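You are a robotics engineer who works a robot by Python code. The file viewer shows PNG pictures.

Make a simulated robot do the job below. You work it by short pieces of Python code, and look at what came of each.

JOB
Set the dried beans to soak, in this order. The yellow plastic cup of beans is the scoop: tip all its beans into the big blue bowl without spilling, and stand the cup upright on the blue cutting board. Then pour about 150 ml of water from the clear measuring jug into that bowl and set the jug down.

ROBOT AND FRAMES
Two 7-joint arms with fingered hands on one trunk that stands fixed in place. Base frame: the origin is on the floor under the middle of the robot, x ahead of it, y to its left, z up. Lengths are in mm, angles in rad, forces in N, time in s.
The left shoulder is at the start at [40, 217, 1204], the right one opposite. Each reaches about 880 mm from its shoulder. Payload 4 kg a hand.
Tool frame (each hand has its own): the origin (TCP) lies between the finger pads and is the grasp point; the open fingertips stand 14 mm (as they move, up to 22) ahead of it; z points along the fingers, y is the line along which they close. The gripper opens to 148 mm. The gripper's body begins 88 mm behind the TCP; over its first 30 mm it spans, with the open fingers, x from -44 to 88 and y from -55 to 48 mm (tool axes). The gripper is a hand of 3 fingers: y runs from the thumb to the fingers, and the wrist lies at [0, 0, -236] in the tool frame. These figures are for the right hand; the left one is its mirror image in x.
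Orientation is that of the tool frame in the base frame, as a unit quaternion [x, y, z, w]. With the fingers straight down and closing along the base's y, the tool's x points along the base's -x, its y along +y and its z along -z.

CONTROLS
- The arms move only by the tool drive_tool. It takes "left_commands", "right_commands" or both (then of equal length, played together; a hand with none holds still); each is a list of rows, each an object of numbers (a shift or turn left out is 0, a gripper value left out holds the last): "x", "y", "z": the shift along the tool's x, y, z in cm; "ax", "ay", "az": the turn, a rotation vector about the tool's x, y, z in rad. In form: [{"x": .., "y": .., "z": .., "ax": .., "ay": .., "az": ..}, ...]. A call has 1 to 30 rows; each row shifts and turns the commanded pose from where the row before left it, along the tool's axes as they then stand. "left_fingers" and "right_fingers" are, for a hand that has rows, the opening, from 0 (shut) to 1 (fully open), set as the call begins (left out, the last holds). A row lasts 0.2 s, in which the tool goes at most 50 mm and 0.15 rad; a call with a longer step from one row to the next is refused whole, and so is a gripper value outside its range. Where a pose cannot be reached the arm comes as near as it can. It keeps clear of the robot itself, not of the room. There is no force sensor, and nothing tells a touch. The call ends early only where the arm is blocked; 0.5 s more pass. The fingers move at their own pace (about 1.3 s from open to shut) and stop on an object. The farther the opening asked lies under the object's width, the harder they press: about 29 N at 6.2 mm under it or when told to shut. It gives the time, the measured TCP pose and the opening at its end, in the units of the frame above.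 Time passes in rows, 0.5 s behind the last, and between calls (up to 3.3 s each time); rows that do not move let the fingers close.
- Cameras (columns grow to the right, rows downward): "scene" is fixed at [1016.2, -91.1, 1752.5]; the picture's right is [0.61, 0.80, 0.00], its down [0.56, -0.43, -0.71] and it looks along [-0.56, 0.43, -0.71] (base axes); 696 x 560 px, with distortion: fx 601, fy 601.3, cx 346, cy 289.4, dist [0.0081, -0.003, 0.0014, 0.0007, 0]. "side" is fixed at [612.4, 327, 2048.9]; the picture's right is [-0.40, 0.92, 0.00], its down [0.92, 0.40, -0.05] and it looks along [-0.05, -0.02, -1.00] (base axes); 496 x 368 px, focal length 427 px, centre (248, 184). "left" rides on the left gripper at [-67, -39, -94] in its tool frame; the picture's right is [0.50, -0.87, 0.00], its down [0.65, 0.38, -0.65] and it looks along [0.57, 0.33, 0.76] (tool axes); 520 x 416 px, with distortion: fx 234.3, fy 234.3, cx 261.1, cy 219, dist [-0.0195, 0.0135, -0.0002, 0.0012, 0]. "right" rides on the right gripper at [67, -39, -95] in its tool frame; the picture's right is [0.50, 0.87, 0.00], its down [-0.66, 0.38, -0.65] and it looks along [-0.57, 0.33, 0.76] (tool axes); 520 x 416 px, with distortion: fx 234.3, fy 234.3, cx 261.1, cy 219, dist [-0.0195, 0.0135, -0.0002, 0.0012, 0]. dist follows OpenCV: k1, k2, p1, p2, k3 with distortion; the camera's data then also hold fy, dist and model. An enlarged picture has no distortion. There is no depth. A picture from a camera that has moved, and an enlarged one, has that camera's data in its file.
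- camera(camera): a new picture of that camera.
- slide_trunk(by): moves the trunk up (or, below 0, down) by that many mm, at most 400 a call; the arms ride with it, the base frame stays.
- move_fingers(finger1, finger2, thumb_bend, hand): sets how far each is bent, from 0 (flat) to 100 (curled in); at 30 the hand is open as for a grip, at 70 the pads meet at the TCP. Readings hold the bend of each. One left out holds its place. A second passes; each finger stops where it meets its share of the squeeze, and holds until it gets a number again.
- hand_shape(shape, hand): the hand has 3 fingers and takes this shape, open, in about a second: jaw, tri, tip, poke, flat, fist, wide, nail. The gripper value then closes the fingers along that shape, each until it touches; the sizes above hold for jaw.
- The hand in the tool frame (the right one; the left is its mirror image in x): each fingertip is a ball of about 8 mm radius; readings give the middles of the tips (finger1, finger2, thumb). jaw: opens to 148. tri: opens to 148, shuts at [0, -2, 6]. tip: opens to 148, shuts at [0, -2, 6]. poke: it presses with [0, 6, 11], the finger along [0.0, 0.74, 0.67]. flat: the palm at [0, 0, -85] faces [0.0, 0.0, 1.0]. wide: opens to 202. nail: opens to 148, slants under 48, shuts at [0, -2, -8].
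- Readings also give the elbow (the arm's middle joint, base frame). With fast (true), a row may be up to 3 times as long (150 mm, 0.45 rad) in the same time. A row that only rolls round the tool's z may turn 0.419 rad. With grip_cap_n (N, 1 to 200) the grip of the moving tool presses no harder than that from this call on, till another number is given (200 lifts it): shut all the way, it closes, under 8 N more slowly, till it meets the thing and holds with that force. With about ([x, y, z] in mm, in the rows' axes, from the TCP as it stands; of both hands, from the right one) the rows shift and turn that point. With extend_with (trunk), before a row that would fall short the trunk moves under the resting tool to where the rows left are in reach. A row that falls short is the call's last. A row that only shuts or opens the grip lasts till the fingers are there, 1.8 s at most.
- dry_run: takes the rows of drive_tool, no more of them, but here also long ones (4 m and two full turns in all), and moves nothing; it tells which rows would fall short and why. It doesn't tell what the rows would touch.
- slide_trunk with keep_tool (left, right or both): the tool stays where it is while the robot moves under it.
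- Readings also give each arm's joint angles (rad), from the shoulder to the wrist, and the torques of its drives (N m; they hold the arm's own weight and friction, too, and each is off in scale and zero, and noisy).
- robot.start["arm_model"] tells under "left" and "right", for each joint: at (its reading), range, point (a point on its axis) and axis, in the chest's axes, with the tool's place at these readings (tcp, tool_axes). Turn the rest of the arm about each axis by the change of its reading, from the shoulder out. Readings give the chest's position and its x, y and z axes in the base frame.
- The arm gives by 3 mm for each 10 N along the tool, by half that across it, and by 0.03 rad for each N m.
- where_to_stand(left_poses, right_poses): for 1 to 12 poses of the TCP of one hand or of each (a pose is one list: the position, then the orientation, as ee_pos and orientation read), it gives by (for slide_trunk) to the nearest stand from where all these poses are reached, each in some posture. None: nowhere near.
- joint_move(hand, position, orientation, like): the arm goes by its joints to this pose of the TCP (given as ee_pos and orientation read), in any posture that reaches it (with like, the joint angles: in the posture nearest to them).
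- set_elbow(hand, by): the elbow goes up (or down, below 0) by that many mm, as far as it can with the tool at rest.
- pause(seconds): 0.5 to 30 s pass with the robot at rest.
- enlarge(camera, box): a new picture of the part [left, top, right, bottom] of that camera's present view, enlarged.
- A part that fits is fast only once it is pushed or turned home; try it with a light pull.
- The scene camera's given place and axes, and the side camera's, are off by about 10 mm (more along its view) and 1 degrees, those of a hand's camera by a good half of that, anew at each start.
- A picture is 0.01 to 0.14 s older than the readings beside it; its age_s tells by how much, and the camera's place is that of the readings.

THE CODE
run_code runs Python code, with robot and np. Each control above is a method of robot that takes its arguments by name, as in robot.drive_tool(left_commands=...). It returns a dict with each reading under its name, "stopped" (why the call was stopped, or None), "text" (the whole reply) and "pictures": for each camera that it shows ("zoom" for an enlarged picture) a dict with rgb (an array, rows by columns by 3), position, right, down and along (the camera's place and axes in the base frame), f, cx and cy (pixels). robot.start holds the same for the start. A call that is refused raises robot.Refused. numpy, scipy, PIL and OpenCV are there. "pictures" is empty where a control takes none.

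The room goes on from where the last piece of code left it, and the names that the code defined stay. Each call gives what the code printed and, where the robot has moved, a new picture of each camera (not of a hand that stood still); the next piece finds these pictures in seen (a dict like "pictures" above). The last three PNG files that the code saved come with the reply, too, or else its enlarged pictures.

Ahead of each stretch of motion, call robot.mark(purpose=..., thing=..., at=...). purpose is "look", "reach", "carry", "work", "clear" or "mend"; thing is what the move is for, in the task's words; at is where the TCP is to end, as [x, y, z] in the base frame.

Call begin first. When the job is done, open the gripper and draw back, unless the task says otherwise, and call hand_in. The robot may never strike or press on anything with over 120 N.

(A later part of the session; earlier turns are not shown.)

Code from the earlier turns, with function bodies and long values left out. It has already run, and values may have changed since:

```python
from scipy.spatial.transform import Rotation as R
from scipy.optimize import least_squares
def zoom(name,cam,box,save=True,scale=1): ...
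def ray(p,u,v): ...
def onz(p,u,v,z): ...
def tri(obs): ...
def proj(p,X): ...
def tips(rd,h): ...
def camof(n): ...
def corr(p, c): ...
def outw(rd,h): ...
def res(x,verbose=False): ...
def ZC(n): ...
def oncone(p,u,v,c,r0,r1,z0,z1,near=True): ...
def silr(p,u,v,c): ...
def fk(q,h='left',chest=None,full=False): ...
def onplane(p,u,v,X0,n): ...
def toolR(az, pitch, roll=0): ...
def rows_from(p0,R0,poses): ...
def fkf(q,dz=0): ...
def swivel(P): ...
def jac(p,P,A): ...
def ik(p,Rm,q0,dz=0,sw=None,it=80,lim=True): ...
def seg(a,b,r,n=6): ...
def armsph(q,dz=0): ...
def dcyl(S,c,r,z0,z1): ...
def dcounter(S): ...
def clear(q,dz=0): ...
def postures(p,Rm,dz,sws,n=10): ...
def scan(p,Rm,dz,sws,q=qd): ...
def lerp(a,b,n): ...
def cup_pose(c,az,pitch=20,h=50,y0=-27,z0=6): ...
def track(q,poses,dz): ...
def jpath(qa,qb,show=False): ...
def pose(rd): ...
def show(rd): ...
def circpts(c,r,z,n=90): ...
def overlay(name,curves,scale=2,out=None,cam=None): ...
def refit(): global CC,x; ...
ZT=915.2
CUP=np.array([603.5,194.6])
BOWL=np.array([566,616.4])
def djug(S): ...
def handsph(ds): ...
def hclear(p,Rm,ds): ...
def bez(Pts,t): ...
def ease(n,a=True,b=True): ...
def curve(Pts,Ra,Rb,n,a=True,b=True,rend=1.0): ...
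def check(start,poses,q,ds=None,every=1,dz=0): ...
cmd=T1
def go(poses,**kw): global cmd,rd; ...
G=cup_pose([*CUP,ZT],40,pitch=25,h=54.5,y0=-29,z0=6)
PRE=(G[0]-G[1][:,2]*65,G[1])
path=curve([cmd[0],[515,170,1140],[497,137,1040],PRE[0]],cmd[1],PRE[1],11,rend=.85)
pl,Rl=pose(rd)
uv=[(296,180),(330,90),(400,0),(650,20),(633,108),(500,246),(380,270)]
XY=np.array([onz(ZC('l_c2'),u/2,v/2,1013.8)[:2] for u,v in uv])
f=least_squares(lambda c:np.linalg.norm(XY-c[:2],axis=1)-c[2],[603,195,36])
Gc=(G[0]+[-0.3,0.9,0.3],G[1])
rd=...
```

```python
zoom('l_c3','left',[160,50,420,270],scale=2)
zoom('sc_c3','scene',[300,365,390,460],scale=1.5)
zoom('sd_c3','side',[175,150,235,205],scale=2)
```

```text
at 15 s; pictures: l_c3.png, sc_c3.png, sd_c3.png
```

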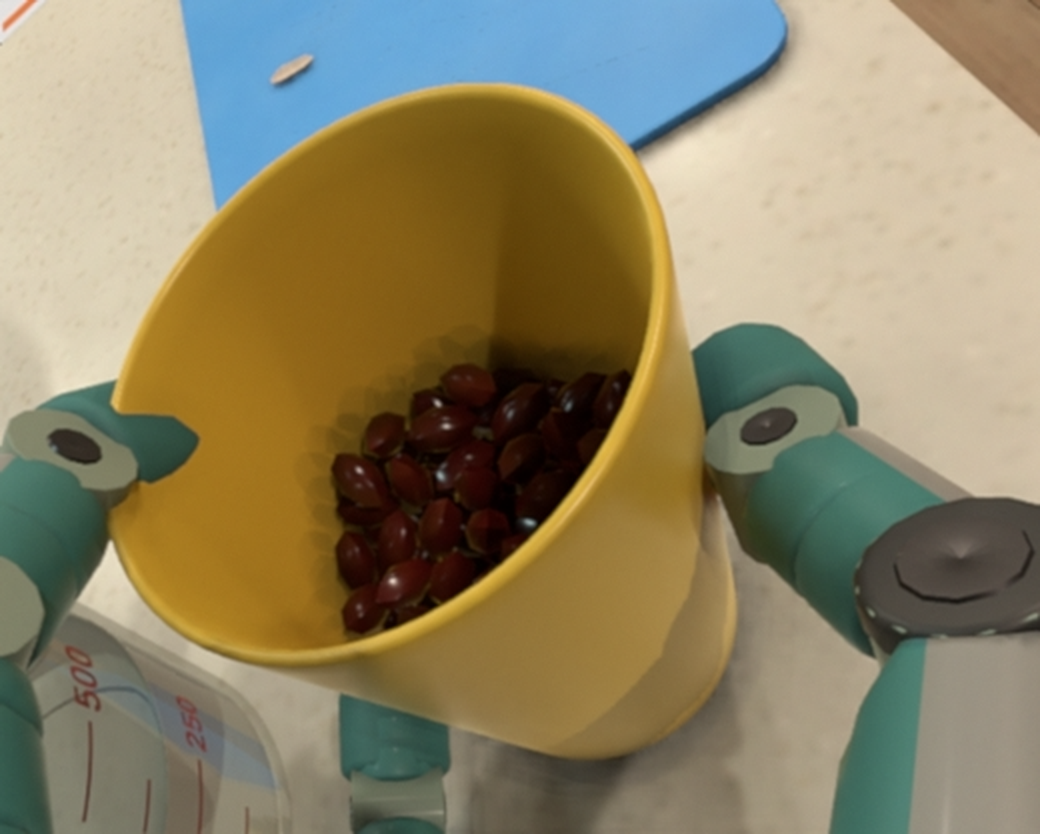

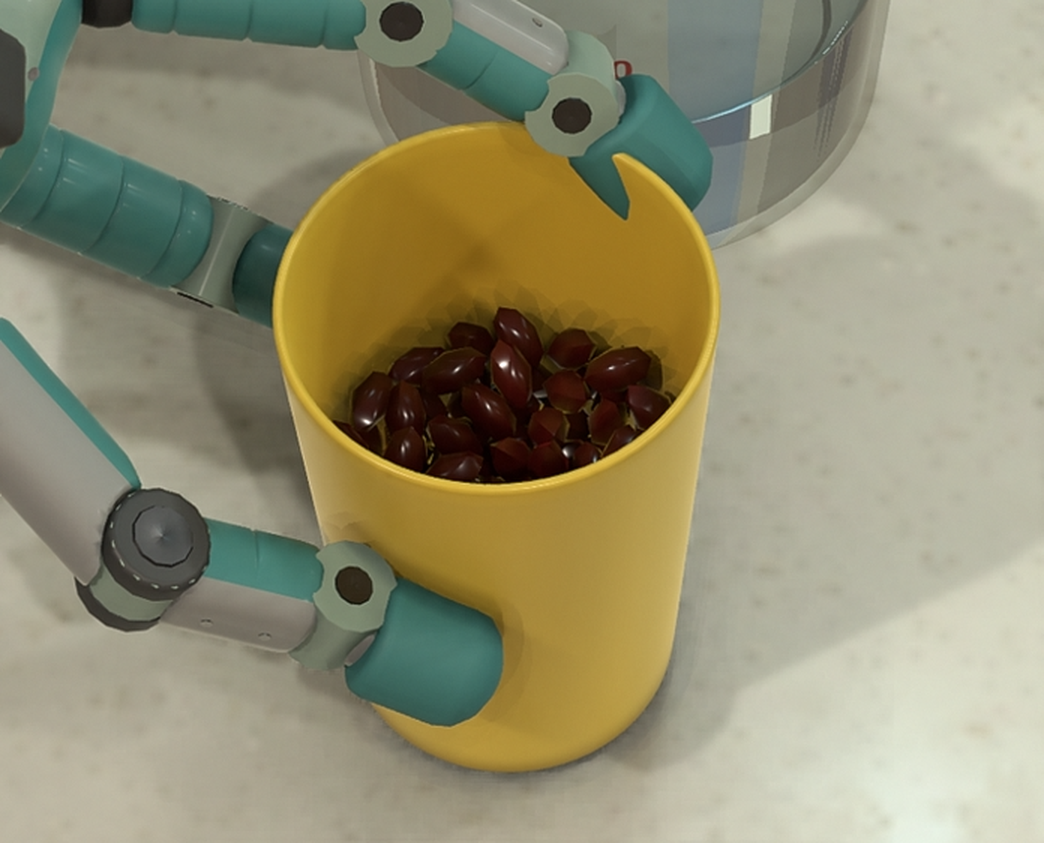

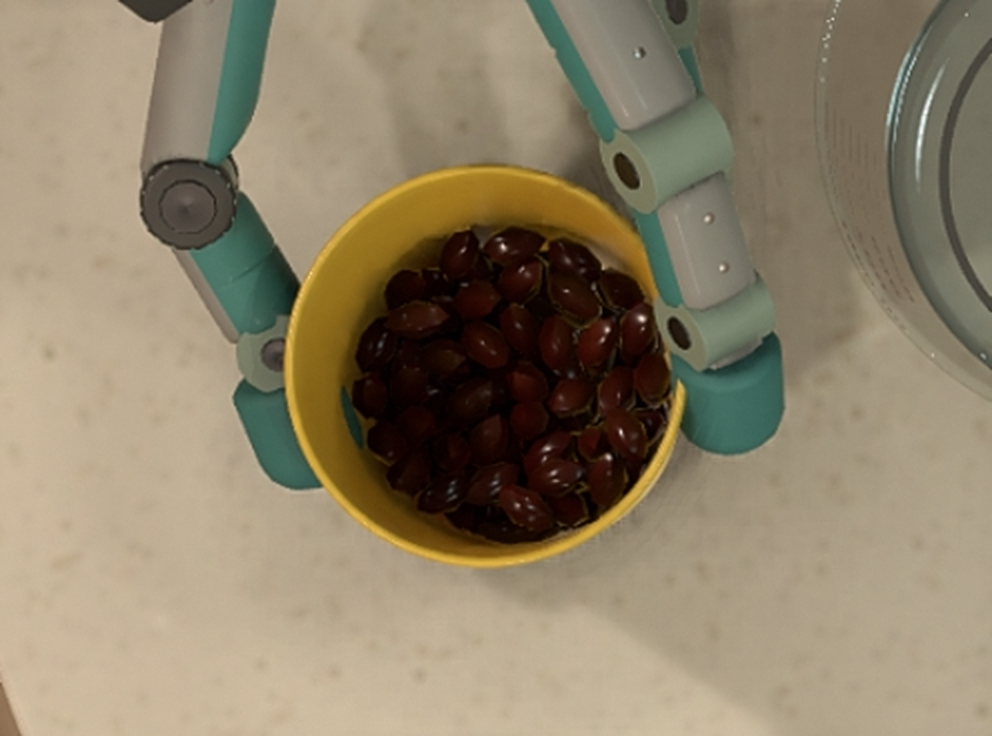

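```python
def fit_cone(obs,c0,ax0,prof):
    # obs: (cam, u, v, kind) kind: ('c',h,r) circle at depth h below the rim, or 's' side silhouette ; c0 rim centre
    a0=np.array(ax0,float);e1=np.cross(a0,[1,0.3,0.2]);e1/=np.linalg.norm(e1);e2=np.cross(a0,e1)
    rays=[(ray(p,u,v),k) for p,u,v,k in obs];ang=np.linspace(0,2*np.pi,720)
    def f(z):
        c=z[:3];a=a0+z[3]*e1+z[4]*e2;a/=np.linalg.norm(a);b1=np.cross(a,e2);b1/=np.linalg.norm(b1);b2=np.cross(a,b1);r=[]
        for (o,d),k in rays:
            if k=='s':
                n=np.cross(d,a);n/=np.linalg.norm(n);dist=abs((o-c)@n);m=np.cross(n,d);h=-((o-c)@m)/(a@m);r.append(dist-prof(h))
            else:
                cc=c-a*k[0];X=o+d*((cc-o)@a)/(d@a);rr=np.linalg.norm(X-cc);u_=(X-cc)/rr;t=np.cross(a,u_);n=np.cross(t,d);n/=np.linalg.norm(n);r.append((rr-k[1])*abs(n@u_))
        return np.array(r)
    sol=least_squares(f,np.r_[c0,0,0],x_scale=[1,1,1,.02,.02],loss='soft_l1',f_scale=.5);z=sol.x;a=a0+z[3]*e1+z[4]*e2
    return z[:3],a/np.linalg.norm(a),sol.fun.round(1)
cupprof=lambda h:36.6-7.1*h/98.5
RIM=(0.5,36.6)
def O(n,sc,uvs,k): p=ZC(n);return [(p,u/sc,v/sc,k) for u,v in uvs]
obs=O('sc_c3',1.5,[(273,305),(490,122),(720,302),(497,495)],RIM)+O('sd_c3',2,[(285,366),(486,165),(486,568),(660,470)],RIM)+O('sc_c3',1.5,[(300,450),(322,550),(700,470),(674,645)],'s')+O('sc_c3',1.5,[(510,772)],(96.5,28.7))
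c,a,e=fit_cone(obs,[594,206,1014],[0,0,1],cupprof);print(c,a,e)
pl,Rl=pose(rd);cupC=Rl.T@(c-pl);cupA=Rl.T@a;print('tool',cupC,cupA)
obs2=O('l_c3',2,[(490,83),(215,213),(671,260),(300,667),(520,575),(107,530)],RIM)+O('l_c3',2,[(340,694),(540,752),(690,350),(733,575)],'s')
c2,a2,e=fit_cone(obs2,c,a,cupprof);print(c2,a2,e,Rl.T@(c2-pl),Rl.T@a2)
for t in rd['left_fingertips']:
    v=np.array(t)-cupC;h=-v@cupA;rad=v+h*cupA;print('depth',h.round(1),'radial',np.linalg.norm(rad).round(1),'wall',cupprof(h).round(1),rad/np.linalg.norm(rad))
```

```text
[ 595.553  208.032 1014.832] [-0.013  0.005  1.   ] [ 0.3  0.5 -0.1  0.2 -0.   0.1  0.2  0.3  0.2 -0.   0.3 -0.   0.2]
tool [-42.06  -14.051  -9.384] [-0.903  0.015 -0.429]
[ 595.808  207.989 1014.563] [-0.017 -0.009  1.   ] [-0.1  0.  -0.  -0.2  0.1  0.1  0.2 -0.1  0.1  0. ] [-41.888 -14.249  -9.119] [-0.898  0.007 -0.441]
depth 15.6 radial 42.6 wall 35.5 [-0.153  0.923  0.354]
depth 69.5 radial 37.5 wall 31.6 [ 0.127  0.964 -0.234]
depth 47.7 radial 37.1 wall 33.2 [-0.017 -1.     0.002]
at 15 s; pictures: none, as the robot has not moved
```

```python
cupC=np.array([-42,-14.1,-9.3]);cupA=np.array([-.901,.008,-.434]);cupA/=np.linalg.norm(cupA)
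fwd=np.cross(cupA,[0,-1,0]);fwd*=np.sign(fwd[2]);fwd/=np.linalg.norm(fwd)
def cuplip(Rm):
    g=Rm.T@[0,0,-1.];p=g-(g@cupA)*cupA;p/=np.linalg.norm(p)
    return cupC+36*p,np.degrees(np.arccos(-g@cupA)),np.degrees(np.arctan2(p@fwd,p[1])),Rm@cupA
def cupsph():
    S=[];e1=fwd;e2=np.cross(cupA,fwd)
    for h in np.linspace(0,98.5,7):
        for a in np.linspace(0,2*np.pi,16,endpoint=False): S.append(np.r_[cupC-cupA*h+cupprof(h)*(np.cos(a)*e1+np.sin(a)*e2),0])
    return np.array(S)
_bp=np.array([[0,926],[52,926],[70,936],[86,952],[99,973],[106,992],[109,1005]],float)
_bp=np.concatenate([np.linspace(a,b,10) for a,b in zip(_bp[:-1],_bp[1:])])
def dbowl(S):
    rz=np.stack([np.linalg.norm(S[:,:2]-BOWL,axis=1),S[:,2]],1)
    return (np.linalg.norm(rz[:,None]-_bp[None],axis=2).min(1)-S[:,3]).min()
def world(S,p,Rm): W=S.copy();W[:,:3]=p+S[:,:3]@Rm.T;return W
HS=np.vstack([handsph([45,36,52]),cupsph()])
def check2(start,poses,q,S,every=1,info=None,jug=True):
    pp,RR=start
    for i,(p,Rm) in enumerate(poses):
        q,ok=ik(p,Rm,q,0,it=20);st=np.linalg.norm(p-pp);an=np.linalg.norm(R.from_matrix(RR.T@Rm).as_rotvec());pp,RR=p,Rm;W=world(S,p,Rm);c=clear(q);A_=armsph(q)
        if i%every==0 or i==len(poses)-1 or not ok or st>50 or an>.15: print(i,'' if ok else 'NO',p.round(),f'{st:.0f} {an:.3f}',q.round(2),'sw',round(swivel(fkf(q)[2])),'arm: jug',c['jug'] if jug else '-','rh',c['rh'],'ctr',c['ctr'],'bowl',round(dbowl(A_)),'| hand: jug',round(djug(W)) if jug else '-','bowl',round(dbowl(W)),'ctr',round(dcounter(W)),info(p,Rm) if info else '')
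    return q
def cinfo(p,Rm):
    l,th,ph,u=cuplip(Rm);return f'tilt {th:.0f} phi {ph:.0f} lip {(p+Rm@l-np.r_[BOWL,0]).round()} dir {np.degrees(np.arctan2(u[1],u[0])):.0f}'
def pour_pose(az,pt,roll,zl,back):
    Rm=toolR(az,pt,-roll);l,th,ph,u=cuplip(Rm);d=u[:2]/np.linalg.norm(u[:2])
    return np.r_[BOWL-d*back,zl]-Rm@l,Rm
from scipy.interpolate import PchipInterpolator
KP=np.array([[45,35,50,1045,25],[42,48,90,1022,22],[38,57,118,1014,20],[32,57,140,1010,18],[28,47,157,1004,18],[26,34,164,998,16],[26,22,167,996,14]],float)
fp=PchipInterpolator(np.arange(len(KP)),KP)
LIFT=(cmd[0]+[14,-4,150],toolR(40,25))
lift=curve([cmd[0],cmd[0]+[3,-4,70],LIFT[0]],cmd[1],LIFT[1],9)
K0=pour_pose(*KP[0])
carry=curve([LIFT[0],LIFT[0]+[15,60,75],[580,470,1185],K0[0]+[0,-30,50],K0[0]],LIFT[1],K0[1],16,b=False)
tip=[pour_pose(*fp(t)) for t in np.linspace(0,6,37)[1:]]
qn=np.array(rd['left_joint angles'])
q_=check2(cmd,lift,qn,HS,2);q_=check2(lift[-1],carry,q_,HS,1,cinfo);q_=check2(carry[-1],tip,q_,HS,2,cinfo)
```

```text
0  [581. 214. 981.] 8 0.000 [ 1.77  0.27 -2.29  1.94  1.56 -2.22 -1.41] sw 54 arm: jug 41 rh 161 ctr 62 bowl 310 | hand: jug 12 bowl 252 ctr 8 
2  [ 583.  212. 1013.] 18 0.000 [ 1.84  0.28 -2.26  1.96  1.61 -2.22 -1.45] sw 54 arm: jug 42 rh 140 ctr 94 bowl 317 | hand: jug 17 bowl 257 ctr 41 
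4  [ 586.  211. 1056.] 23 0.000 [ 1.93  0.3  -2.21  1.97  1.67 -2.22 -1.52] sw 55 arm: jug 53 rh 112 ctr 138 bowl 327 | hand: jug 27 bowl 268 ctr 84 
6  [ 591.  210. 1098.] 20 0.000 [ 2.    0.32 -2.16  1.97  1.72 -2.22 -1.6 ] sw 56 arm: jug 77 rh 84 ctr 179 bowl 340 | hand: jug 29 bowl 277 ctr 126 
8  [ 594.  210. 1123.] 9 0.000 [ 2.04  0.34 -2.13  1.95  1.75 -2.22 -1.66] sw 57 arm: jug 95 rh 67 ctr 204 bowl 349 | hand: jug 39 bowl 282 ctr 150 
0  [ 596.  217. 1130.] 11 0.026 [ 2.05  0.36 -2.13  1.95  1.74 -2.21 -1.67] sw 57 arm: jug 97 rh 64 ctr 212 bowl 346 | hand: jug 40 bowl 278 ctr 158 tilt 2 phi -17 lip [  15. -384. 1172.] dir 148
1  [ 597.  227. 1138.] 13 0.030 [ 2.06  0.39 -2.12  1.95  1.74 -2.2  -1.67] sw 58 arm: jug 99 rh 59 ctr 221 bowl 341 | hand: jug 42 bowl 272 ctr 166 tilt 3 phi -4 lip [  21. -367. 1179.] dir 136
2  [ 598.  240. 1147.] 15 0.034 [ 2.08  0.43 -2.11  1.96  1.73 -2.19 -1.68] sw 59 arm: jug 100 rh 55 ctr 229 bowl 334 | hand: jug 44 bowl 263 ctr 174 tilt 5 phi 1 lip [  23. -351. 1186.] dir 132
3  [ 599.  256. 1154.] 18 0.039 [ 2.09  0.47 -2.1   1.96  1.72 -2.18 -1.7 ] sw 61 arm: jug 102 rh 54 ctr 237 bowl 324 | hand: jug 47 bowl 252 ctr 181 tilt 6 phi 5 lip [  24. -332. 1193.] dir 129
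4  [ 599.  276. 1160.] 21 0.043 [ 2.09  0.53 -2.09  1.97  1.69 -2.17 -1.71] sw 62 arm: jug 103 rh 59 ctr 244 bowl 312 | hand: jug 51 bowl 237 ctr 186 tilt 8 phi 7 lip [  24. -311. 1198.] dir 128
5  [ 599.  299. 1164.] 24 0.047 [ 2.1   0.59 -2.08  1.97  1.66 -2.15 -1.73] sw 65 arm: jug 105 rh 71 ctr 249 bowl 296 | hand: jug 55 bowl 220 ctr 190 tilt 11 phi 9 lip [  23. -286. 1201.] dir 128
6  [ 598.  325. 1166.] 26 0.052 [ 2.1   0.66 -2.07  1.98  1.62 -2.13 -1.75] sw 67 arm: jug 107 rh 88 ctr 252 bowl 278 | hand: jug 57 bowl 199 ctr 192 tilt 13 phi 11 lip [  22. -258. 1202.] dir 128
7  [ 598.  354. 1165.] 29 0.056 [ 2.09  0.74 -2.05  1.97  1.57 -2.09 -1.78] sw 70 arm: jug 107 rh 110 ctr 252 bowl 256 | hand: jug 56 bowl 177 ctr 191 tilt 16 phi 12 lip [  20. -227. 1199.] dir 129
8  [ 597.  385. 1160.] 31 0.061 [ 2.07  0.82 -2.04  1.97  1.5  -2.04 -1.82] sw 73 arm: jug 104 rh 137 ctr 248 bowl 233 | hand: jug 53 bowl 152 ctr 186 tilt 19 phi 13 lip [  18. -195. 1192.] dir 129
9  [ 597.  416. 1152.] 33 0.065 [ 2.05  0.89 -2.03  1.95  1.43 -1.98 -1.85] sw 75 arm: jug 96 rh 167 ctr 241 bowl 207 | hand: jug 52 bowl 125 ctr 177 tilt 22 phi 15 lip [  17. -162. 1182.] dir 130
10  [ 598.  447. 1139.] 33 0.069 [ 2.02  0.96 -2.02  1.92  1.36 -1.91 -1.88] sw 77 arm: jug 87 rh 197 ctr 229 bowl 179 | hand: jug 52 bowl 98 ctr 165 tilt 25 phi 16 lip [  16. -130. 1166.] dir 131
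11  [ 600.  476. 1122.] 34 0.074 [ 1.98  1.02 -2.01  1.88  1.28 -1.82 -1.9 ] sw 78 arm: jug 81 rh 229 ctr 214 bowl 151 | hand: jug 53 bowl 70 ctr 148 tilt 28 phi 18 lip [  16. -100. 1147.] dir 132
12  [ 602.  502. 1102.] 33 0.078 [ 1.94  1.06 -2.    1.83  1.21 -1.72 -1.9 ] sw 79 arm: jug 77 rh 259 ctr 195 bowl 122 | hand: jug 62 bowl 43 ctr 129 tilt 32 phi 19 lip [  17.  -72. 1124.] dir 133
13  [ 605.  524. 1079.] 32 0.083 [ 1.89  1.09 -2.    1.78  1.15 -1.63 -1.88] sw 78 arm: jug 73 rh 288 ctr 174 bowl 93 | hand: jug 74 bowl 17 ctr 107 tilt 36 phi 21 lip [  18.  -49. 1098.] dir 134
14  [ 608.  542. 1056.] 30 0.087 [ 1.84  1.1  -2.    1.72  1.1  -1.54 -1.84] sw 77 arm: jug 72 rh 313 ctr 152 bowl 66 | hand: jug 76 bowl 1 ctr 84 tilt 40 phi 23 lip [  19.  -31. 1071.] dir 136
15  [ 610.  556. 1034.] 26 0.091 [ 1.79  1.11 -2.    1.68  1.07 -1.46 -1.79] sw 76 arm: jug 69 rh 335 ctr 132 bowl 43 | hand: jug 81 bowl -10 ctr 64 tilt 44 phi 24 lip [  18.  -17. 1045.] dir 137
0  [ 612.  556. 1035.] 2 0.134 [ 1.79  1.11 -1.97  1.65  1.12 -1.44 -1.72] sw 77 arm: jug 77 rh 334 ctr 136 bowl 48 | hand: jug 81 bowl -10 ctr 67 tilt 50 phi 28 lip [  18.  -16. 1040.] dir 139
2  [ 615.  558. 1036.] 3 0.121 [ 1.79  1.1  -1.93  1.58  1.23 -1.41 -1.61] sw 79 arm: jug 88 rh 334 ctr 145 bowl 55 | hand: jug 86 bowl -2 ctr 73 tilt 60 phi 35 lip [  19.  -14. 1031.] dir 143
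4  [ 619.  563. 1039.] 3 0.106 [ 1.8   1.09 -1.9   1.5   1.34 -1.39 -1.52] sw 81 arm: jug 99 rh 337 ctr 153 bowl 63 | hand: jug 97 bowl 4 ctr 79 tilt 68 phi 42 lip [  19.  -12. 1024.] dir 148
6  [ 621.  568. 1041.] 3 0.092 [ 1.8   1.08 -1.87  1.41  1.44 -1.38 -1.46] sw 82 arm: jug 111 rh 338 ctr 160 bowl 71 | hand: jug 111 bowl 5 ctr 84 tilt 74 phi 48 lip [  19.  -10. 1020.] dir 153
8  [ 623.  574. 1043.] 3 0.081 [ 1.8   1.06 -1.85  1.32  1.55 -1.39 -1.42] sw 83 arm: jug 124 rh 335 ctr 167 bowl 79 | hand: jug 125 bowl 6 ctr 88 tilt 78 phi 54 lip [  19.   -8. 1017.] dir 158
10  [ 625.  580. 1045.] 3 0.068 [ 1.8   1.04 -1.84  1.24  1.63 -1.39 -1.38] sw 83 arm: jug 134 rh 333 ctr 172 bowl 86 | hand: jug 139 bowl 7 ctr 91 tilt 81 phi 59 lip [  19.   -6. 1015.] dir 163
12  [ 626.  585. 1047.] 3 0.058 [ 1.8   1.05 -1.83  1.21  1.66 -1.38 -1.31] sw 84 arm: jug 142 rh 333 ctr 174 bowl 90 | hand: jug 151 bowl 9 ctr 95 tilt 84 phi 62 lip [  19.   -4. 1013.] dir 167
14  [ 625.  590. 1049.] 3 0.051 [ 1.8   1.06 -1.82  1.2   1.67 -1.36 -1.24] sw 84 arm: jug 149 rh 335 ctr 176 bowl 94 | hand: jug 160 bowl 12 ctr 95 tilt 87 phi 65 lip [  19.   -3. 1012.] dir 171
16  [ 624.  594. 1050.] 2 0.046 [ 1.8   1.07 -1.81  1.18  1.68 -1.34 -1.19] sw 85 arm: jug 155 rh 336 ctr 177 bowl 98 | hand: jug 167 bowl 14 ctr 95 tilt 90 phi 68 lip [  18.   -2. 1011.] dir 175
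18  [ 624.  599. 1051.] 2 0.047 [ 1.8   1.08 -1.81  1.18  1.68 -1.32 -1.13] sw 85 arm: jug 160 rh 338 ctr 178 bowl 100 | hand: jug 172 bowl 16 ctr 93 tilt 92 phi 71 lip [  18.   -0. 1009.] dir 179
20  [ 621.  602. 1053.] 3 0.055 [ 1.8   1.13 -1.81  1.25  1.61 -1.26 -1.02] sw 86 arm: jug 162 rh 344 ctr 174 bowl 96 | hand: jug 173 bowl 20 ctr 91 tilt 97 phi 72 lip [  18.    1. 1007.] dir -177
22  [ 618.  605. 1054.] 2 0.053 [ 1.79  1.18 -1.81  1.34  1.5  -1.19 -0.89] sw 86 arm: jug 162 rh 352 ctr 164 bowl 83 | hand: jug 172 bowl 26 ctr 89 tilt 102 phi 74 lip [  18.    2. 1005.] dir -174
24  [ 614.  606. 1055.] 2 0.041 [ 1.78  1.23 -1.81  1.43  1.39 -1.12 -0.79] sw 86 arm: jug 160 rh 359 ctr 155 bowl 71 | hand: jug 171 bowl 30 ctr 87 tilt 107 phi 74 lip [  18.    2. 1003.] dir -172
26  [ 609.  606. 1055.] 3 0.043 [ 1.76  1.28 -1.8   1.51  1.25 -1.05 -0.68] sw 86 arm: jug 158 rh 366 ctr 144 bowl 59 | hand: jug 169 bowl 35 ctr 85 tilt 111 phi 75 lip [  17.    3. 1001.] dir -171
28  [ 604.  606. 1055.] 3 0.041 [ 1.73  1.33 -1.8   1.59  1.1  -1.   -0.56] sw 85 arm: jug 155 rh 372 ctr 134 bowl 47 | hand: jug 167 bowl 41 ctr 83 tilt 116 phi 75 lip [ 16.   3. 999.] dir -170
30  [ 599.  606. 1055.] 2 0.038 [ 1.69  1.36 -1.8   1.65  0.94 -0.96 -0.43] sw 84 arm: jug 150 rh 377 ctr 124 bowl 36 | hand: jug 165 bowl 38 ctr 82 tilt 121 phi 75 lip [ 15.   3. 998.] dir -170
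32  [ 594.  605. 1055.] 2 0.037 [ 1.65  1.39 -1.79  1.7   0.79 -0.93 -0.29] sw 83 arm: jug 147 rh 381 ctr 115 bowl 26 | hand: jug 163 bowl 28 ctr 81 tilt 125 phi 75 lip [ 15.   3. 997.] dir -169
34  [ 590.  604. 1055.] 2 0.035 [ 1.61  1.41 -1.79  1.75  0.63 -0.92 -0.16] sw 82 arm: jug 146 rh 384 ctr 106 bowl 17 | hand: jug 160 bowl 18 ctr 81 tilt 129 phi 75 lip [ 14.   3. 996.] dir -169
35  [ 587.  604. 1055.] 2 0.034 [ 1.59  1.42 -1.78  1.76  0.55 -0.92 -0.09] sw 81 arm: jug 146 rh 386 ctr 102 bowl 13 | hand: jug 158 bowl 14 ctr 81 tilt 131 phi 74 lip [ 14.   3. 996.] dir -169
at 15 s; pictures: none, as the robot has not moved
```

```python
robot.mark(purpose='carry',thing='yellow plastic cup',at=LIFT[0].round().tolist())
go(lift)
zoom('l_c4','left',[160,50,420,270],scale=2)
```

```text
err [ 1.1 -0.4  1.5] [-0.05  0.   -0.1 ]
t 17.7 stopped None pos [595.5, 209.8, 1124.0] quat [-0.288, 0.793, 0.183, 0.505] open 69.4 bend [50.0, 55.0, 55.0] 
 tips [[-34.5, 25.0, 12.4], [25.5, 21.1, 11.7], [0.4, -51.8, 11.2]] 
 q [ 2.047  0.335 -2.135  1.969  1.758 -2.225 -1.641] sw 56 elbow [360.9, 313.4, 1355.1] chest [6.2, 0.6, 1207.1] 
 tq [20.09, -1.43, 4.31, -2.18, -0.7, -1.35, -0.13] {'jug': 100, 'ctr': 210, 'bowl': 353, 'rh': 64}
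at 18 s; pictures: scene, left, side, l_c4.png
```

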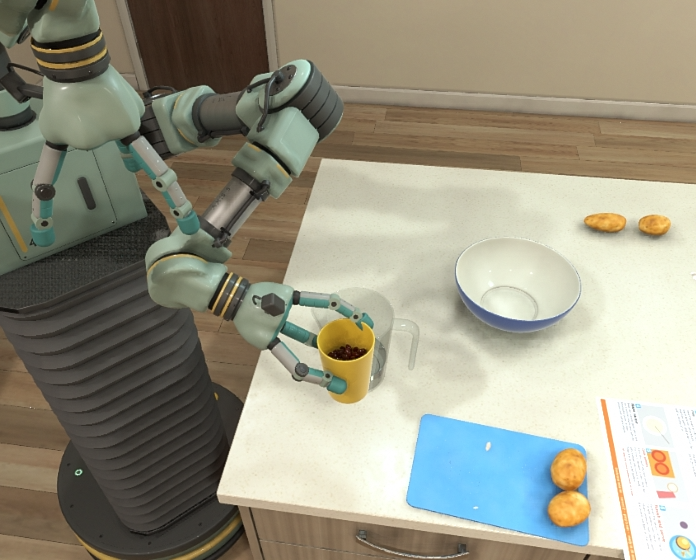

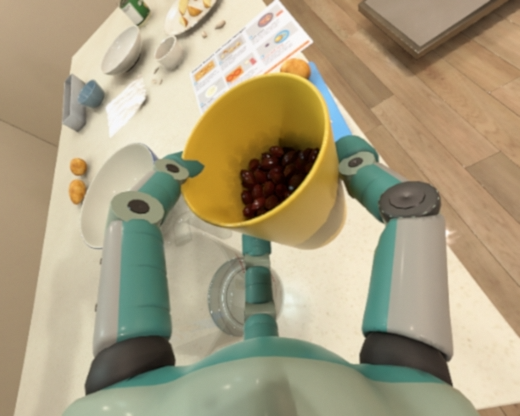

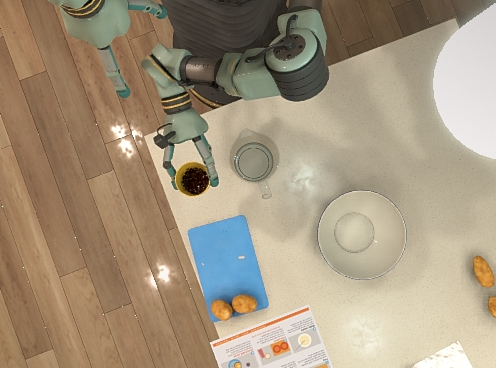

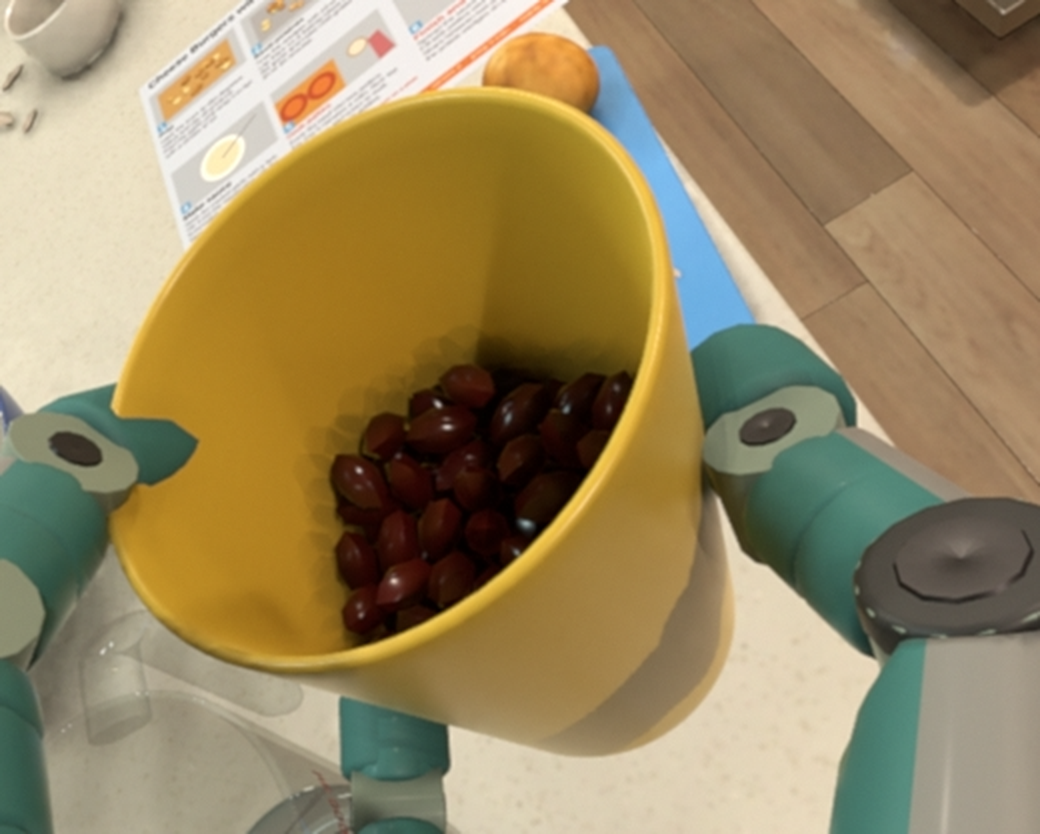

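```python
KP=np.array([[45,42,42,1076,22],[42,55,90,1040,20],[38,59,122,1027,18],[33,56,143,1018,17],[28,46,158,1010,16],[26,35,164,1005,15],[26,25,167,1004,14]],float)
fp=PchipInterpolator(np.arange(len(KP)),KP)
K0=pour_pose(*KP[0])
carry=curve([cmd[0],cmd[0]+[8,70,50],[595,450,1175],K0[0]+[0,-25,55],K0[0]],cmd[1],K0[1],14,b=True)
tipA=[pour_pose(*fp(t)) for t in [.15,.3,.45,.6,.72]]
qn=np.array(rd['left_joint angles'])
q_=check2(cmd,carry+tipA,qn,HS,1,cinfo)
ts=np.r_[np.linspace(.72,2,9)[1:],np.linspace(2,6,23)[1:]]
tipB=[pour_pose(*fp(t)) for t in ts]
q_=check2(tipA[-1],tipB,q_,HS,2,cinfo)
print(robot.dry_run(left_commands=rows_from(*cmd,carry+tipA+tipB[2::3]))['text'])
```

```text
0  [ 595.  220. 1129.] 11 0.026 [ 2.05  0.37 -2.12  1.95  1.74 -2.21 -1.67] sw 58 arm: jug 95 rh 65 ctr 211 bowl 343 | hand: jug 37 bowl 275 ctr 156 tilt 2 phi -9 lip [  18. -377. 1170.] dir 140
1  [ 596.  237. 1137.] 19 0.042 [ 2.06  0.42 -2.11  1.96  1.73 -2.2  -1.69] sw 59 arm: jug 94 rh 60 ctr 220 bowl 333 | hand: jug 36 bowl 263 ctr 164 tilt 3 phi 9 lip [  26. -352. 1177.] dir 123
2  [ 597.  262. 1146.] 27 0.055 [ 2.07  0.49 -2.09  1.96  1.71 -2.18 -1.72] sw 62 arm: jug 94 rh 61 ctr 231 bowl 316 | hand: jug 39 bowl 243 ctr 172 tilt 6 phi 16 lip [  30. -323. 1185.] dir 118
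3  [ 598.  295. 1153.] 34 0.065 [ 2.08  0.58 -2.07  1.97  1.67 -2.15 -1.76] sw 65 arm: jug 96 rh 72 ctr 240 bowl 294 | hand: jug 44 bowl 217 ctr 178 tilt 9 phi 20 lip [  30. -287. 1190.] dir 116
4  [ 598.  334. 1156.] 39 0.073 [ 2.08  0.69 -2.04  1.96  1.62 -2.11 -1.82] sw 69 arm: jug 102 rh 97 ctr 246 bowl 267 | hand: jug 48 bowl 187 ctr 181 tilt 12 phi 23 lip [  29. -245. 1192.] dir 116
5  [ 597.  376. 1155.] 42 0.078 [ 2.06  0.8  -2.02  1.94  1.56 -2.05 -1.89] sw 73 arm: jug 103 rh 129 ctr 248 bowl 238 | hand: jug 46 bowl 154 ctr 180 tilt 16 phi 25 lip [  28. -200. 1188.] dir 117
6  [ 596.  417. 1150.] 42 0.080 [ 2.05  0.9  -1.99  1.91  1.5  -1.97 -1.96] sw 77 arm: jug 100 rh 165 ctr 244 bowl 208 | hand: jug 49 bowl 121 ctr 174 tilt 19 phi 27 lip [  25. -157. 1180.] dir 117
7  [ 595.  454. 1139.] 39 0.080 [ 2.02  0.98 -1.97  1.87  1.44 -1.89 -2.01] sw 79 arm: jug 96 rh 200 ctr 237 bowl 180 | hand: jug 61 bowl 91 ctr 163 tilt 23 phi 29 lip [  22. -118. 1166.] dir 118
8  [ 594.  485. 1125.] 34 0.078 [ 1.99  1.04 -1.96  1.83  1.4  -1.81 -2.05] sw 81 arm: jug 96 rh 232 ctr 225 bowl 155 | hand: jug 69 bowl 66 ctr 150 tilt 27 phi 30 lip [  20.  -85. 1150.] dir 119
9  [ 593.  509. 1110.] 29 0.073 [ 1.96  1.08 -1.95  1.79  1.36 -1.73 -2.07] sw 82 arm: jug 98 rh 258 ctr 212 bowl 133 | hand: jug 78 bowl 45 ctr 134 tilt 30 phi 32 lip [  17.  -59. 1131.] dir 121
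10  [ 592.  526. 1094.] 23 0.065 [ 1.93  1.11 -1.95  1.75  1.33 -1.66 -2.08] sw 82 arm: jug 97 rh 279 ctr 198 bowl 115 | hand: jug 86 bowl 30 ctr 119 tilt 33 phi 33 lip [  15.  -41. 1113.] dir 122
11  [ 592.  538. 1080.] 18 0.055 [ 1.91  1.13 -1.94  1.72  1.32 -1.61 -2.07] sw 82 arm: jug 96 rh 295 ctr 186 bowl 100 | hand: jug 92 bowl 20 ctr 105 tilt 35 phi 34 lip [  14.  -29. 1097.] dir 123
12  [ 592.  544. 1069.] 13 0.042 [ 1.89  1.14 -1.94  1.7   1.31 -1.57 -2.06] sw 81 arm: jug 95 rh 305 ctr 177 bowl 89 | hand: jug 95 bowl 14 ctr 95 tilt 37 phi 35 lip [  13.  -22. 1084.] dir 123
13  [ 592.  548. 1062.] 8 0.026 [ 1.87  1.14 -1.94  1.69  1.3  -1.55 -2.05] sw 81 arm: jug 94 rh 311 ctr 170 bowl 82 | hand: jug 97 bowl 9 ctr 88 tilt 38 phi 36 lip [  12.  -18. 1076.] dir 124
14  [ 597.  548. 1061.] 5 0.146 [ 1.87  1.12 -1.92  1.64  1.36 -1.53 -1.97] sw 82 arm: jug 97 rh 314 ctr 173 bowl 84 | hand: jug 92 bowl 7 ctr 89 tilt 45 phi 38 lip [  13.  -17. 1069.] dir 127
15  [ 601.  550. 1060.] 5 0.140 [ 1.87  1.11 -1.91  1.58  1.41 -1.52 -1.9 ] sw 82 arm: jug 100 rh 317 ctr 175 bowl 86 | hand: jug 89 bowl 5 ctr 90 tilt 50 phi 41 lip [  14.  -16. 1062.] dir 131
16  [ 605.  552. 1059.] 5 0.133 [ 1.86  1.1  -1.9   1.53  1.46 -1.51 -1.83] sw 83 arm: jug 105 rh 319 ctr 177 bowl 88 | hand: jug 89 bowl 3 ctr 91 tilt 56 phi 43 lip [  15.  -15. 1056.] dir 134
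17  [ 609.  554. 1059.] 5 0.124 [ 1.86  1.08 -1.88  1.47  1.51 -1.5  -1.77] sw 83 arm: jug 109 rh 322 ctr 179 bowl 89 | hand: jug 92 bowl 2 ctr 92 tilt 60 phi 46 lip [  15.  -14. 1051.] dir 138
18  [ 612.  557. 1058.] 4 0.093 [ 1.86  1.07 -1.88  1.43  1.54 -1.49 -1.72] sw 83 arm: jug 113 rh 325 ctr 181 bowl 91 | hand: jug 96 bowl 4 ctr 93 tilt 63 phi 48 lip [  16.  -13. 1047.] dir 141
0  [ 615.  561. 1058.] 5 0.115 [ 1.85  1.06 -1.87  1.38  1.58 -1.48 -1.66] sw 83 arm: jug 119 rh 329 ctr 182 bowl 93 | hand: jug 103 bowl 7 ctr 95 tilt 67 phi 50 lip [  17.  -12. 1043.] dir 145
2  [ 620.  569. 1058.] 4 0.096 [ 1.84  1.04 -1.86  1.29  1.64 -1.47 -1.55] sw 84 arm: jug 129 rh 332 ctr 185 bowl 96 | hand: jug 119 bowl 12 ctr 99 tilt 73 phi 55 lip [  17.   -9. 1037.] dir 152
4  [ 623.  576. 1059.] 4 0.084 [ 1.84  1.03 -1.85  1.22  1.69 -1.46 -1.45] sw 84 arm: jug 139 rh 330 ctr 187 bowl 101 | hand: jug 135 bowl 15 ctr 103 tilt 78 phi 59 lip [  18.   -7. 1032.] dir 159
6  [ 625.  583. 1060.] 3 0.070 [ 1.84  1.02 -1.84  1.16  1.72 -1.45 -1.37] sw 84 arm: jug 148 rh 329 ctr 189 bowl 104 | hand: jug 150 bowl 17 ctr 105 tilt 81 phi 62 lip [  18.   -5. 1029.] dir 165
8  [ 625.  589. 1060.] 3 0.065 [ 1.83  1.03 -1.83  1.14  1.73 -1.42 -1.28] sw 84 arm: jug 155 rh 330 ctr 189 bowl 106 | hand: jug 163 bowl 19 ctr 107 tilt 85 phi 65 lip [  18.   -3. 1025.] dir 171
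10  [ 625.  595. 1060.] 3 0.055 [ 1.83  1.05 -1.83  1.15  1.72 -1.39 -1.19] sw 85 arm: jug 159 rh 332 ctr 188 bowl 107 | hand: jug 172 bowl 22 ctr 106 tilt 88 phi 68 lip [  17.   -1. 1022.] dir 176
12  [ 623.  599. 1060.] 2 0.048 [ 1.83  1.07 -1.83  1.18  1.69 -1.35 -1.11] sw 85 arm: jug 163 rh 336 ctr 187 bowl 108 | hand: jug 175 bowl 24 ctr 103 tilt 92 phi 70 lip [  17.   -0. 1019.] dir 180
14  [ 621.  603. 1060.] 2 0.049 [ 1.83  1.11 -1.83  1.23  1.63 -1.3  -1.01] sw 86 arm: jug 164 rh 342 ctr 184 bowl 105 | hand: jug 174 bowl 27 ctr 100 tilt 96 phi 72 lip [  17.    1. 1016.] dir -177
16  [ 617.  605. 1061.] 2 0.052 [ 1.82  1.17 -1.83  1.32  1.54 -1.22 -0.9 ] sw 86 arm: jug 164 rh 350 ctr 174 bowl 92 | hand: jug 174 bowl 31 ctr 97 tilt 101 phi 73 lip [  16.    2. 1013.] dir -174
18  [ 613.  606. 1061.] 2 0.044 [ 1.81  1.22 -1.82  1.41  1.42 -1.15 -0.8 ] sw 86 arm: jug 163 rh 358 ctr 164 bowl 79 | hand: jug 173 bowl 36 ctr 94 tilt 106 phi 74 lip [  16.    2. 1010.] dir -172
20  [ 609.  606. 1061.] 2 0.039 [ 1.79  1.27 -1.82  1.49  1.31 -1.09 -0.71] sw 86 arm: jug 161 rh 364 ctr 154 bowl 68 | hand: jug 172 bowl 40 ctr 92 tilt 110 phi 75 lip [  15.    2. 1008.] dir -171
22  [ 604.  606. 1061.] 2 0.038 [ 1.77  1.31 -1.82  1.56  1.18 -1.03 -0.61] sw 86 arm: jug 160 rh 370 ctr 144 bowl 57 | hand: jug 170 bowl 45 ctr 90 tilt 114 phi 75 lip [  15.    3. 1006.] dir -170
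24  [ 600.  606. 1062.] 2 0.036 [ 1.74  1.35 -1.81  1.62  1.04 -0.99 -0.5 ] sw 85 arm: jug 157 rh 375 ctr 136 bowl 47 | hand: jug 169 bowl 45 ctr 89 tilt 119 phi 76 lip [  15.    3. 1005.] dir -170
26  [ 596.  606. 1062.] 2 0.034 [ 1.71  1.37 -1.81  1.68  0.91 -0.96 -0.38] sw 84 arm: jug 153 rh 379 ctr 128 bowl 39 | hand: jug 167 bowl 40 ctr 89 tilt 122 phi 76 lip [  14.    3. 1004.] dir -169
28  [ 592.  605. 1063.] 2 0.032 [ 1.67  1.4  -1.81  1.72  0.77 -0.94 -0.26] sw 84 arm: jug 150 rh 382 ctr 120 bowl 30 | hand: jug 165 bowl 32 ctr 89 tilt 126 phi 76 lip [  14.    3. 1004.] dir -168
29  [ 590.  605. 1063.] 2 0.031 [ 1.66  1.41 -1.8   1.74  0.7  -0.93 -0.21] sw 83 arm: jug 149 rh 384 ctr 116 bowl 27 | hand: jug 163 bowl 28 ctr 89 tilt 128 phi 75 lip [  14.    3. 1004.] dir -168
every row is in reach
left fingertips at the last pose, as now bent (base frame): [[592.0, 587.0, 1022.0], [619.0, 589.0, 1076.0], [581.0, 657.0, 1069.0]]
at 18 s; pictures: scene, side
```

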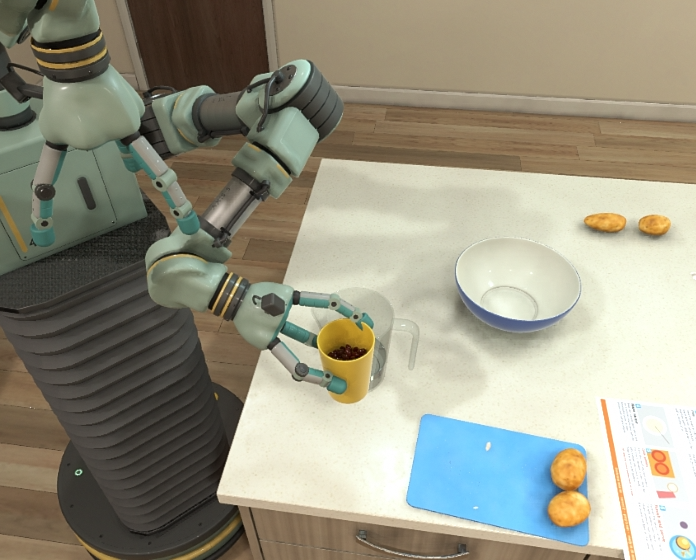

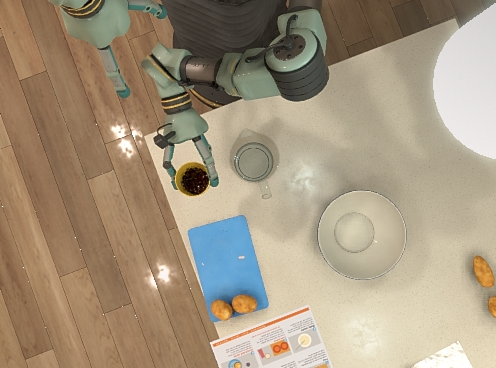

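```python
KP=np.array([[45,42,42,1090,12],[42,55,90,1048,12],[38,59,122,1028,15],[33,56,143,1018,17],[28,46,158,1010,16],[26,35,164,1005,15],[26,25,167,1004,14]],float)
fp=PchipInterpolator(np.arange(len(KP)),KP)
K0=pour_pose(*KP[0])
carry=curve([cmd[0],cmd[0]+[8,70,50],[592,450,1175],K0[0]+[0,-25,50],K0[0]],cmd[1],K0[1],14,b=True)
tipA=[pour_pose(*fp(t)) for t in [.13,.27,.41,.53,.62]]
ts=np.r_[np.linspace(.62,2,10)[1:],np.linspace(2,6,22)[1:]]
tipB=[pour_pose(*fp(t)) for t in ts]
mn=min(dbowl(world(HS,*P_)) for P_ in carry+tipA+tipB);mj=min(djug(world(HS,*P_)) for P_ in carry);print(mn,mj)
assert mn>11 and mj>30
robot.mark(purpose='carry',thing='yellow plastic cup',at=tipA[-1][0].round().tolist())
go(carry+tipA);print(cinfo(*pose(rd)))
zoom('sc_p1','scene',[420,180,620,340],scale=1.5)
zoom('sd_p1','side',[280,160,430,290],scale=2)
```

```text
14.642665467872495 36.36761528338566
err [-0.3  1.1 -0.5] [-0.19 -0.02  0.02]
t 22.5 stopped None pos [602.8, 561.8, 1068.7] quat [0.806, -0.492, 0.088, -0.317] open 68.9 bend [50.0, 55.0, 55.0] 
 tips [[-34.5, 25.0, 12.4], [25.5, 21.1, 11.7], [0.9, -50.7, 10.9]] 
 q [ 1.866  1.114 -1.841  1.504  1.529 -1.55  -1.751] sw 85 elbow [218.5, 530.5, 1250.5] chest [5.1, 3.3, 1204.2] 
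 tq [16.32, -6.6, 5.92, -1.35, -0.52, -0.22, -0.19] {'jug': 122, 'ctr': 194, 'bowl': 107, 'rh': 323}
tilt 61 phi 46 lip [   9.   -7. 1060.] dir 139
at 23 s; pictures: scene, left, side, sc_p1.png, sd_p1.png
```

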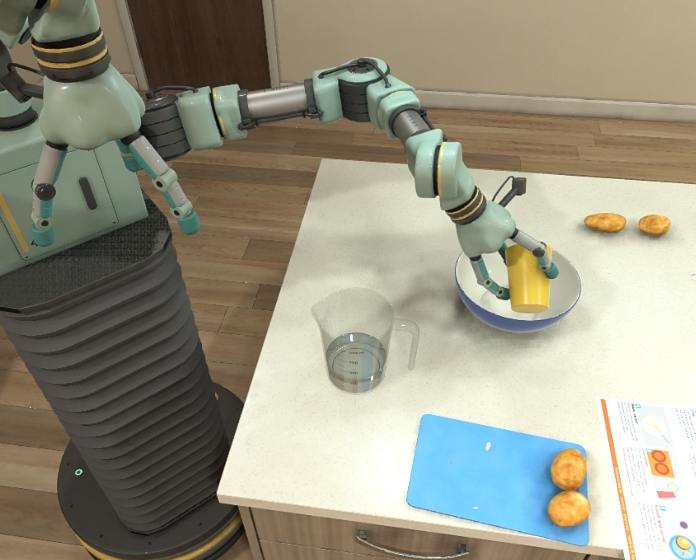

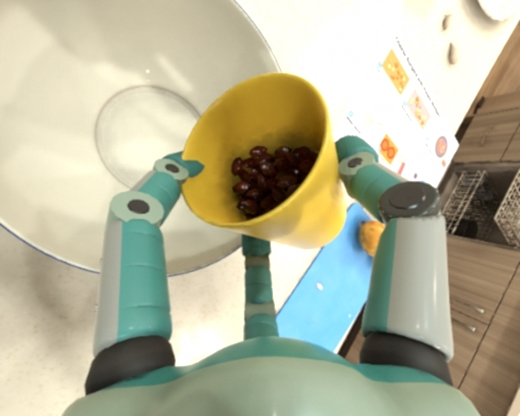

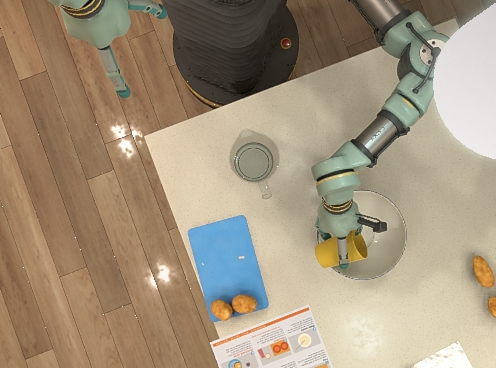

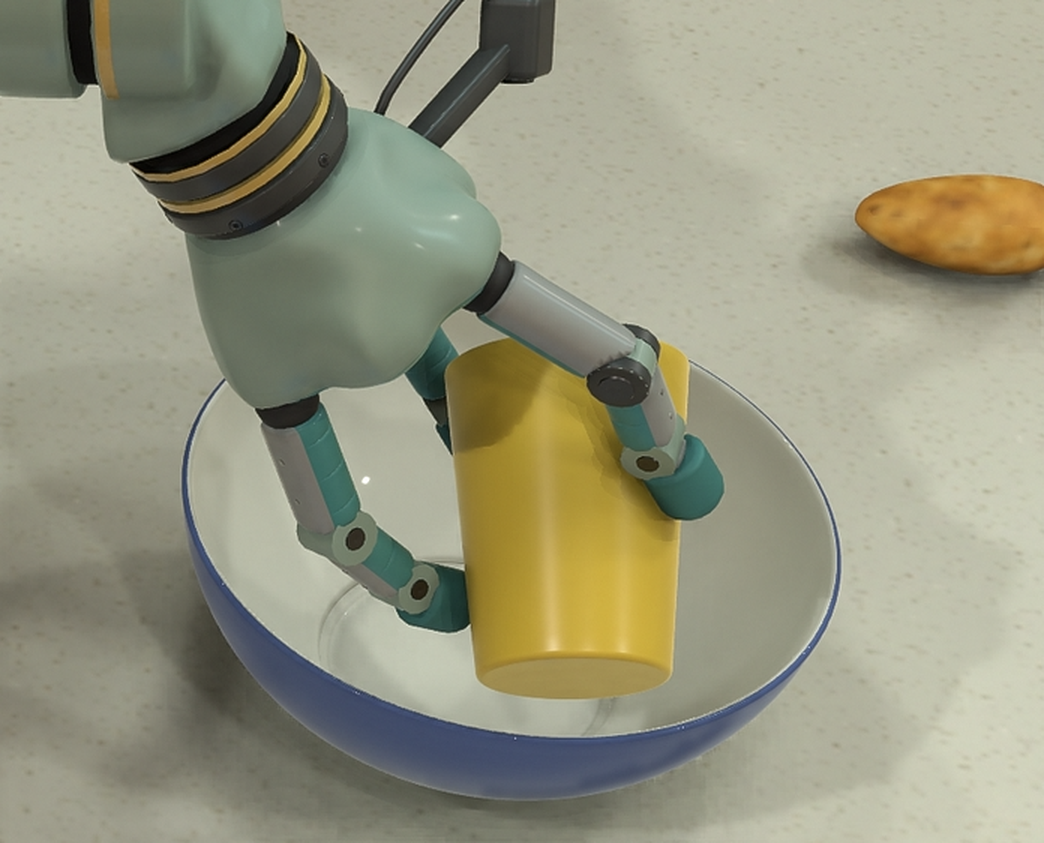

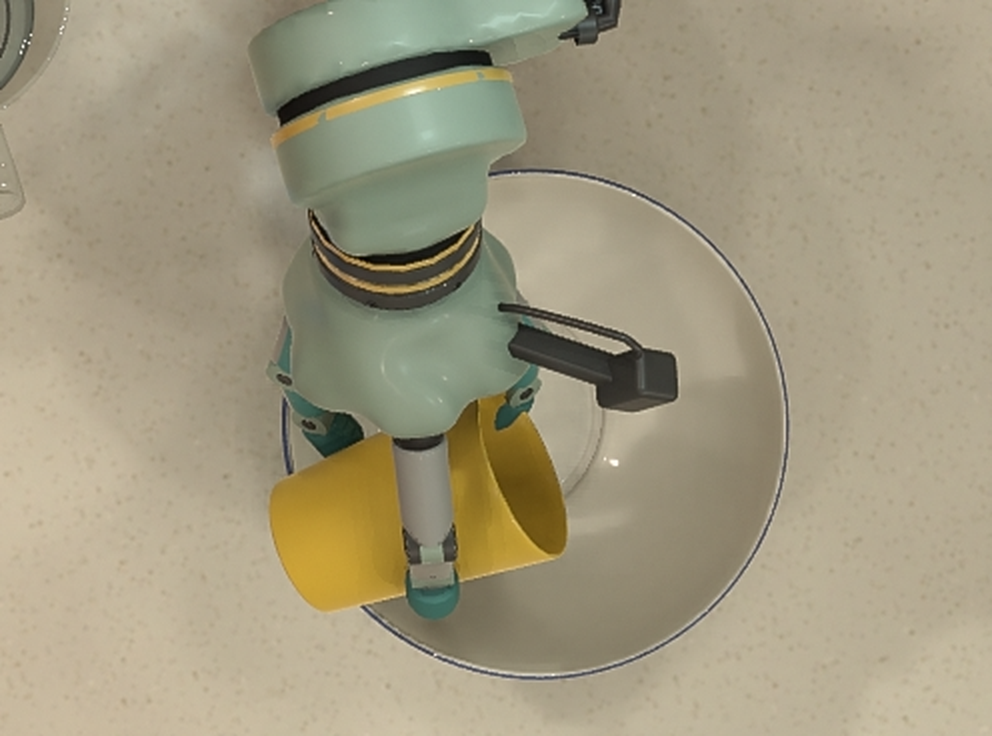

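```python
robot.mark(purpose='work',thing='yellow plastic cup of beans',at=tipB[-1][0].round().tolist())
go(tipB[:17]);print(cinfo(*pose(rd)))
zoom('sc_p2','scene',[420,180,620,340],scale=1.5)
zoom('l_p2','left',[60,30,420,318],scale=2)
```

```text
err [0.6 1.  0.5] [-0.02 -0.05 -0.05]
t 26.8 stopped None pos [619.2, 605.4, 1061.2] quat [0.944, 0.017, 0.289, -0.16] open 68.9 bend [50.0, 55.0, 55.0] 
 tips [[-34.5, 25.0, 12.4], [25.5, 21.1, 11.7], [0.9, -50.7, 10.9]] 
 q [ 1.845  1.162 -1.833  1.326  1.567 -1.265 -0.916] sw 86 elbow [208.2, 540.3, 1242.5] chest [5.5, 3.8, 1201.0] 
 tq [15.51, -5.84, 5.85, -0.55, -0.46, 0.43, -0.21] {'jug': 164, 'ctr': 181, 'bowl': 94, 'rh': 349}
tilt 99 phi 73 lip [  17.    3. 1014.] dir -175
at 28 s; pictures: scene, left, side, sc_p2.png, l_p2.png
```

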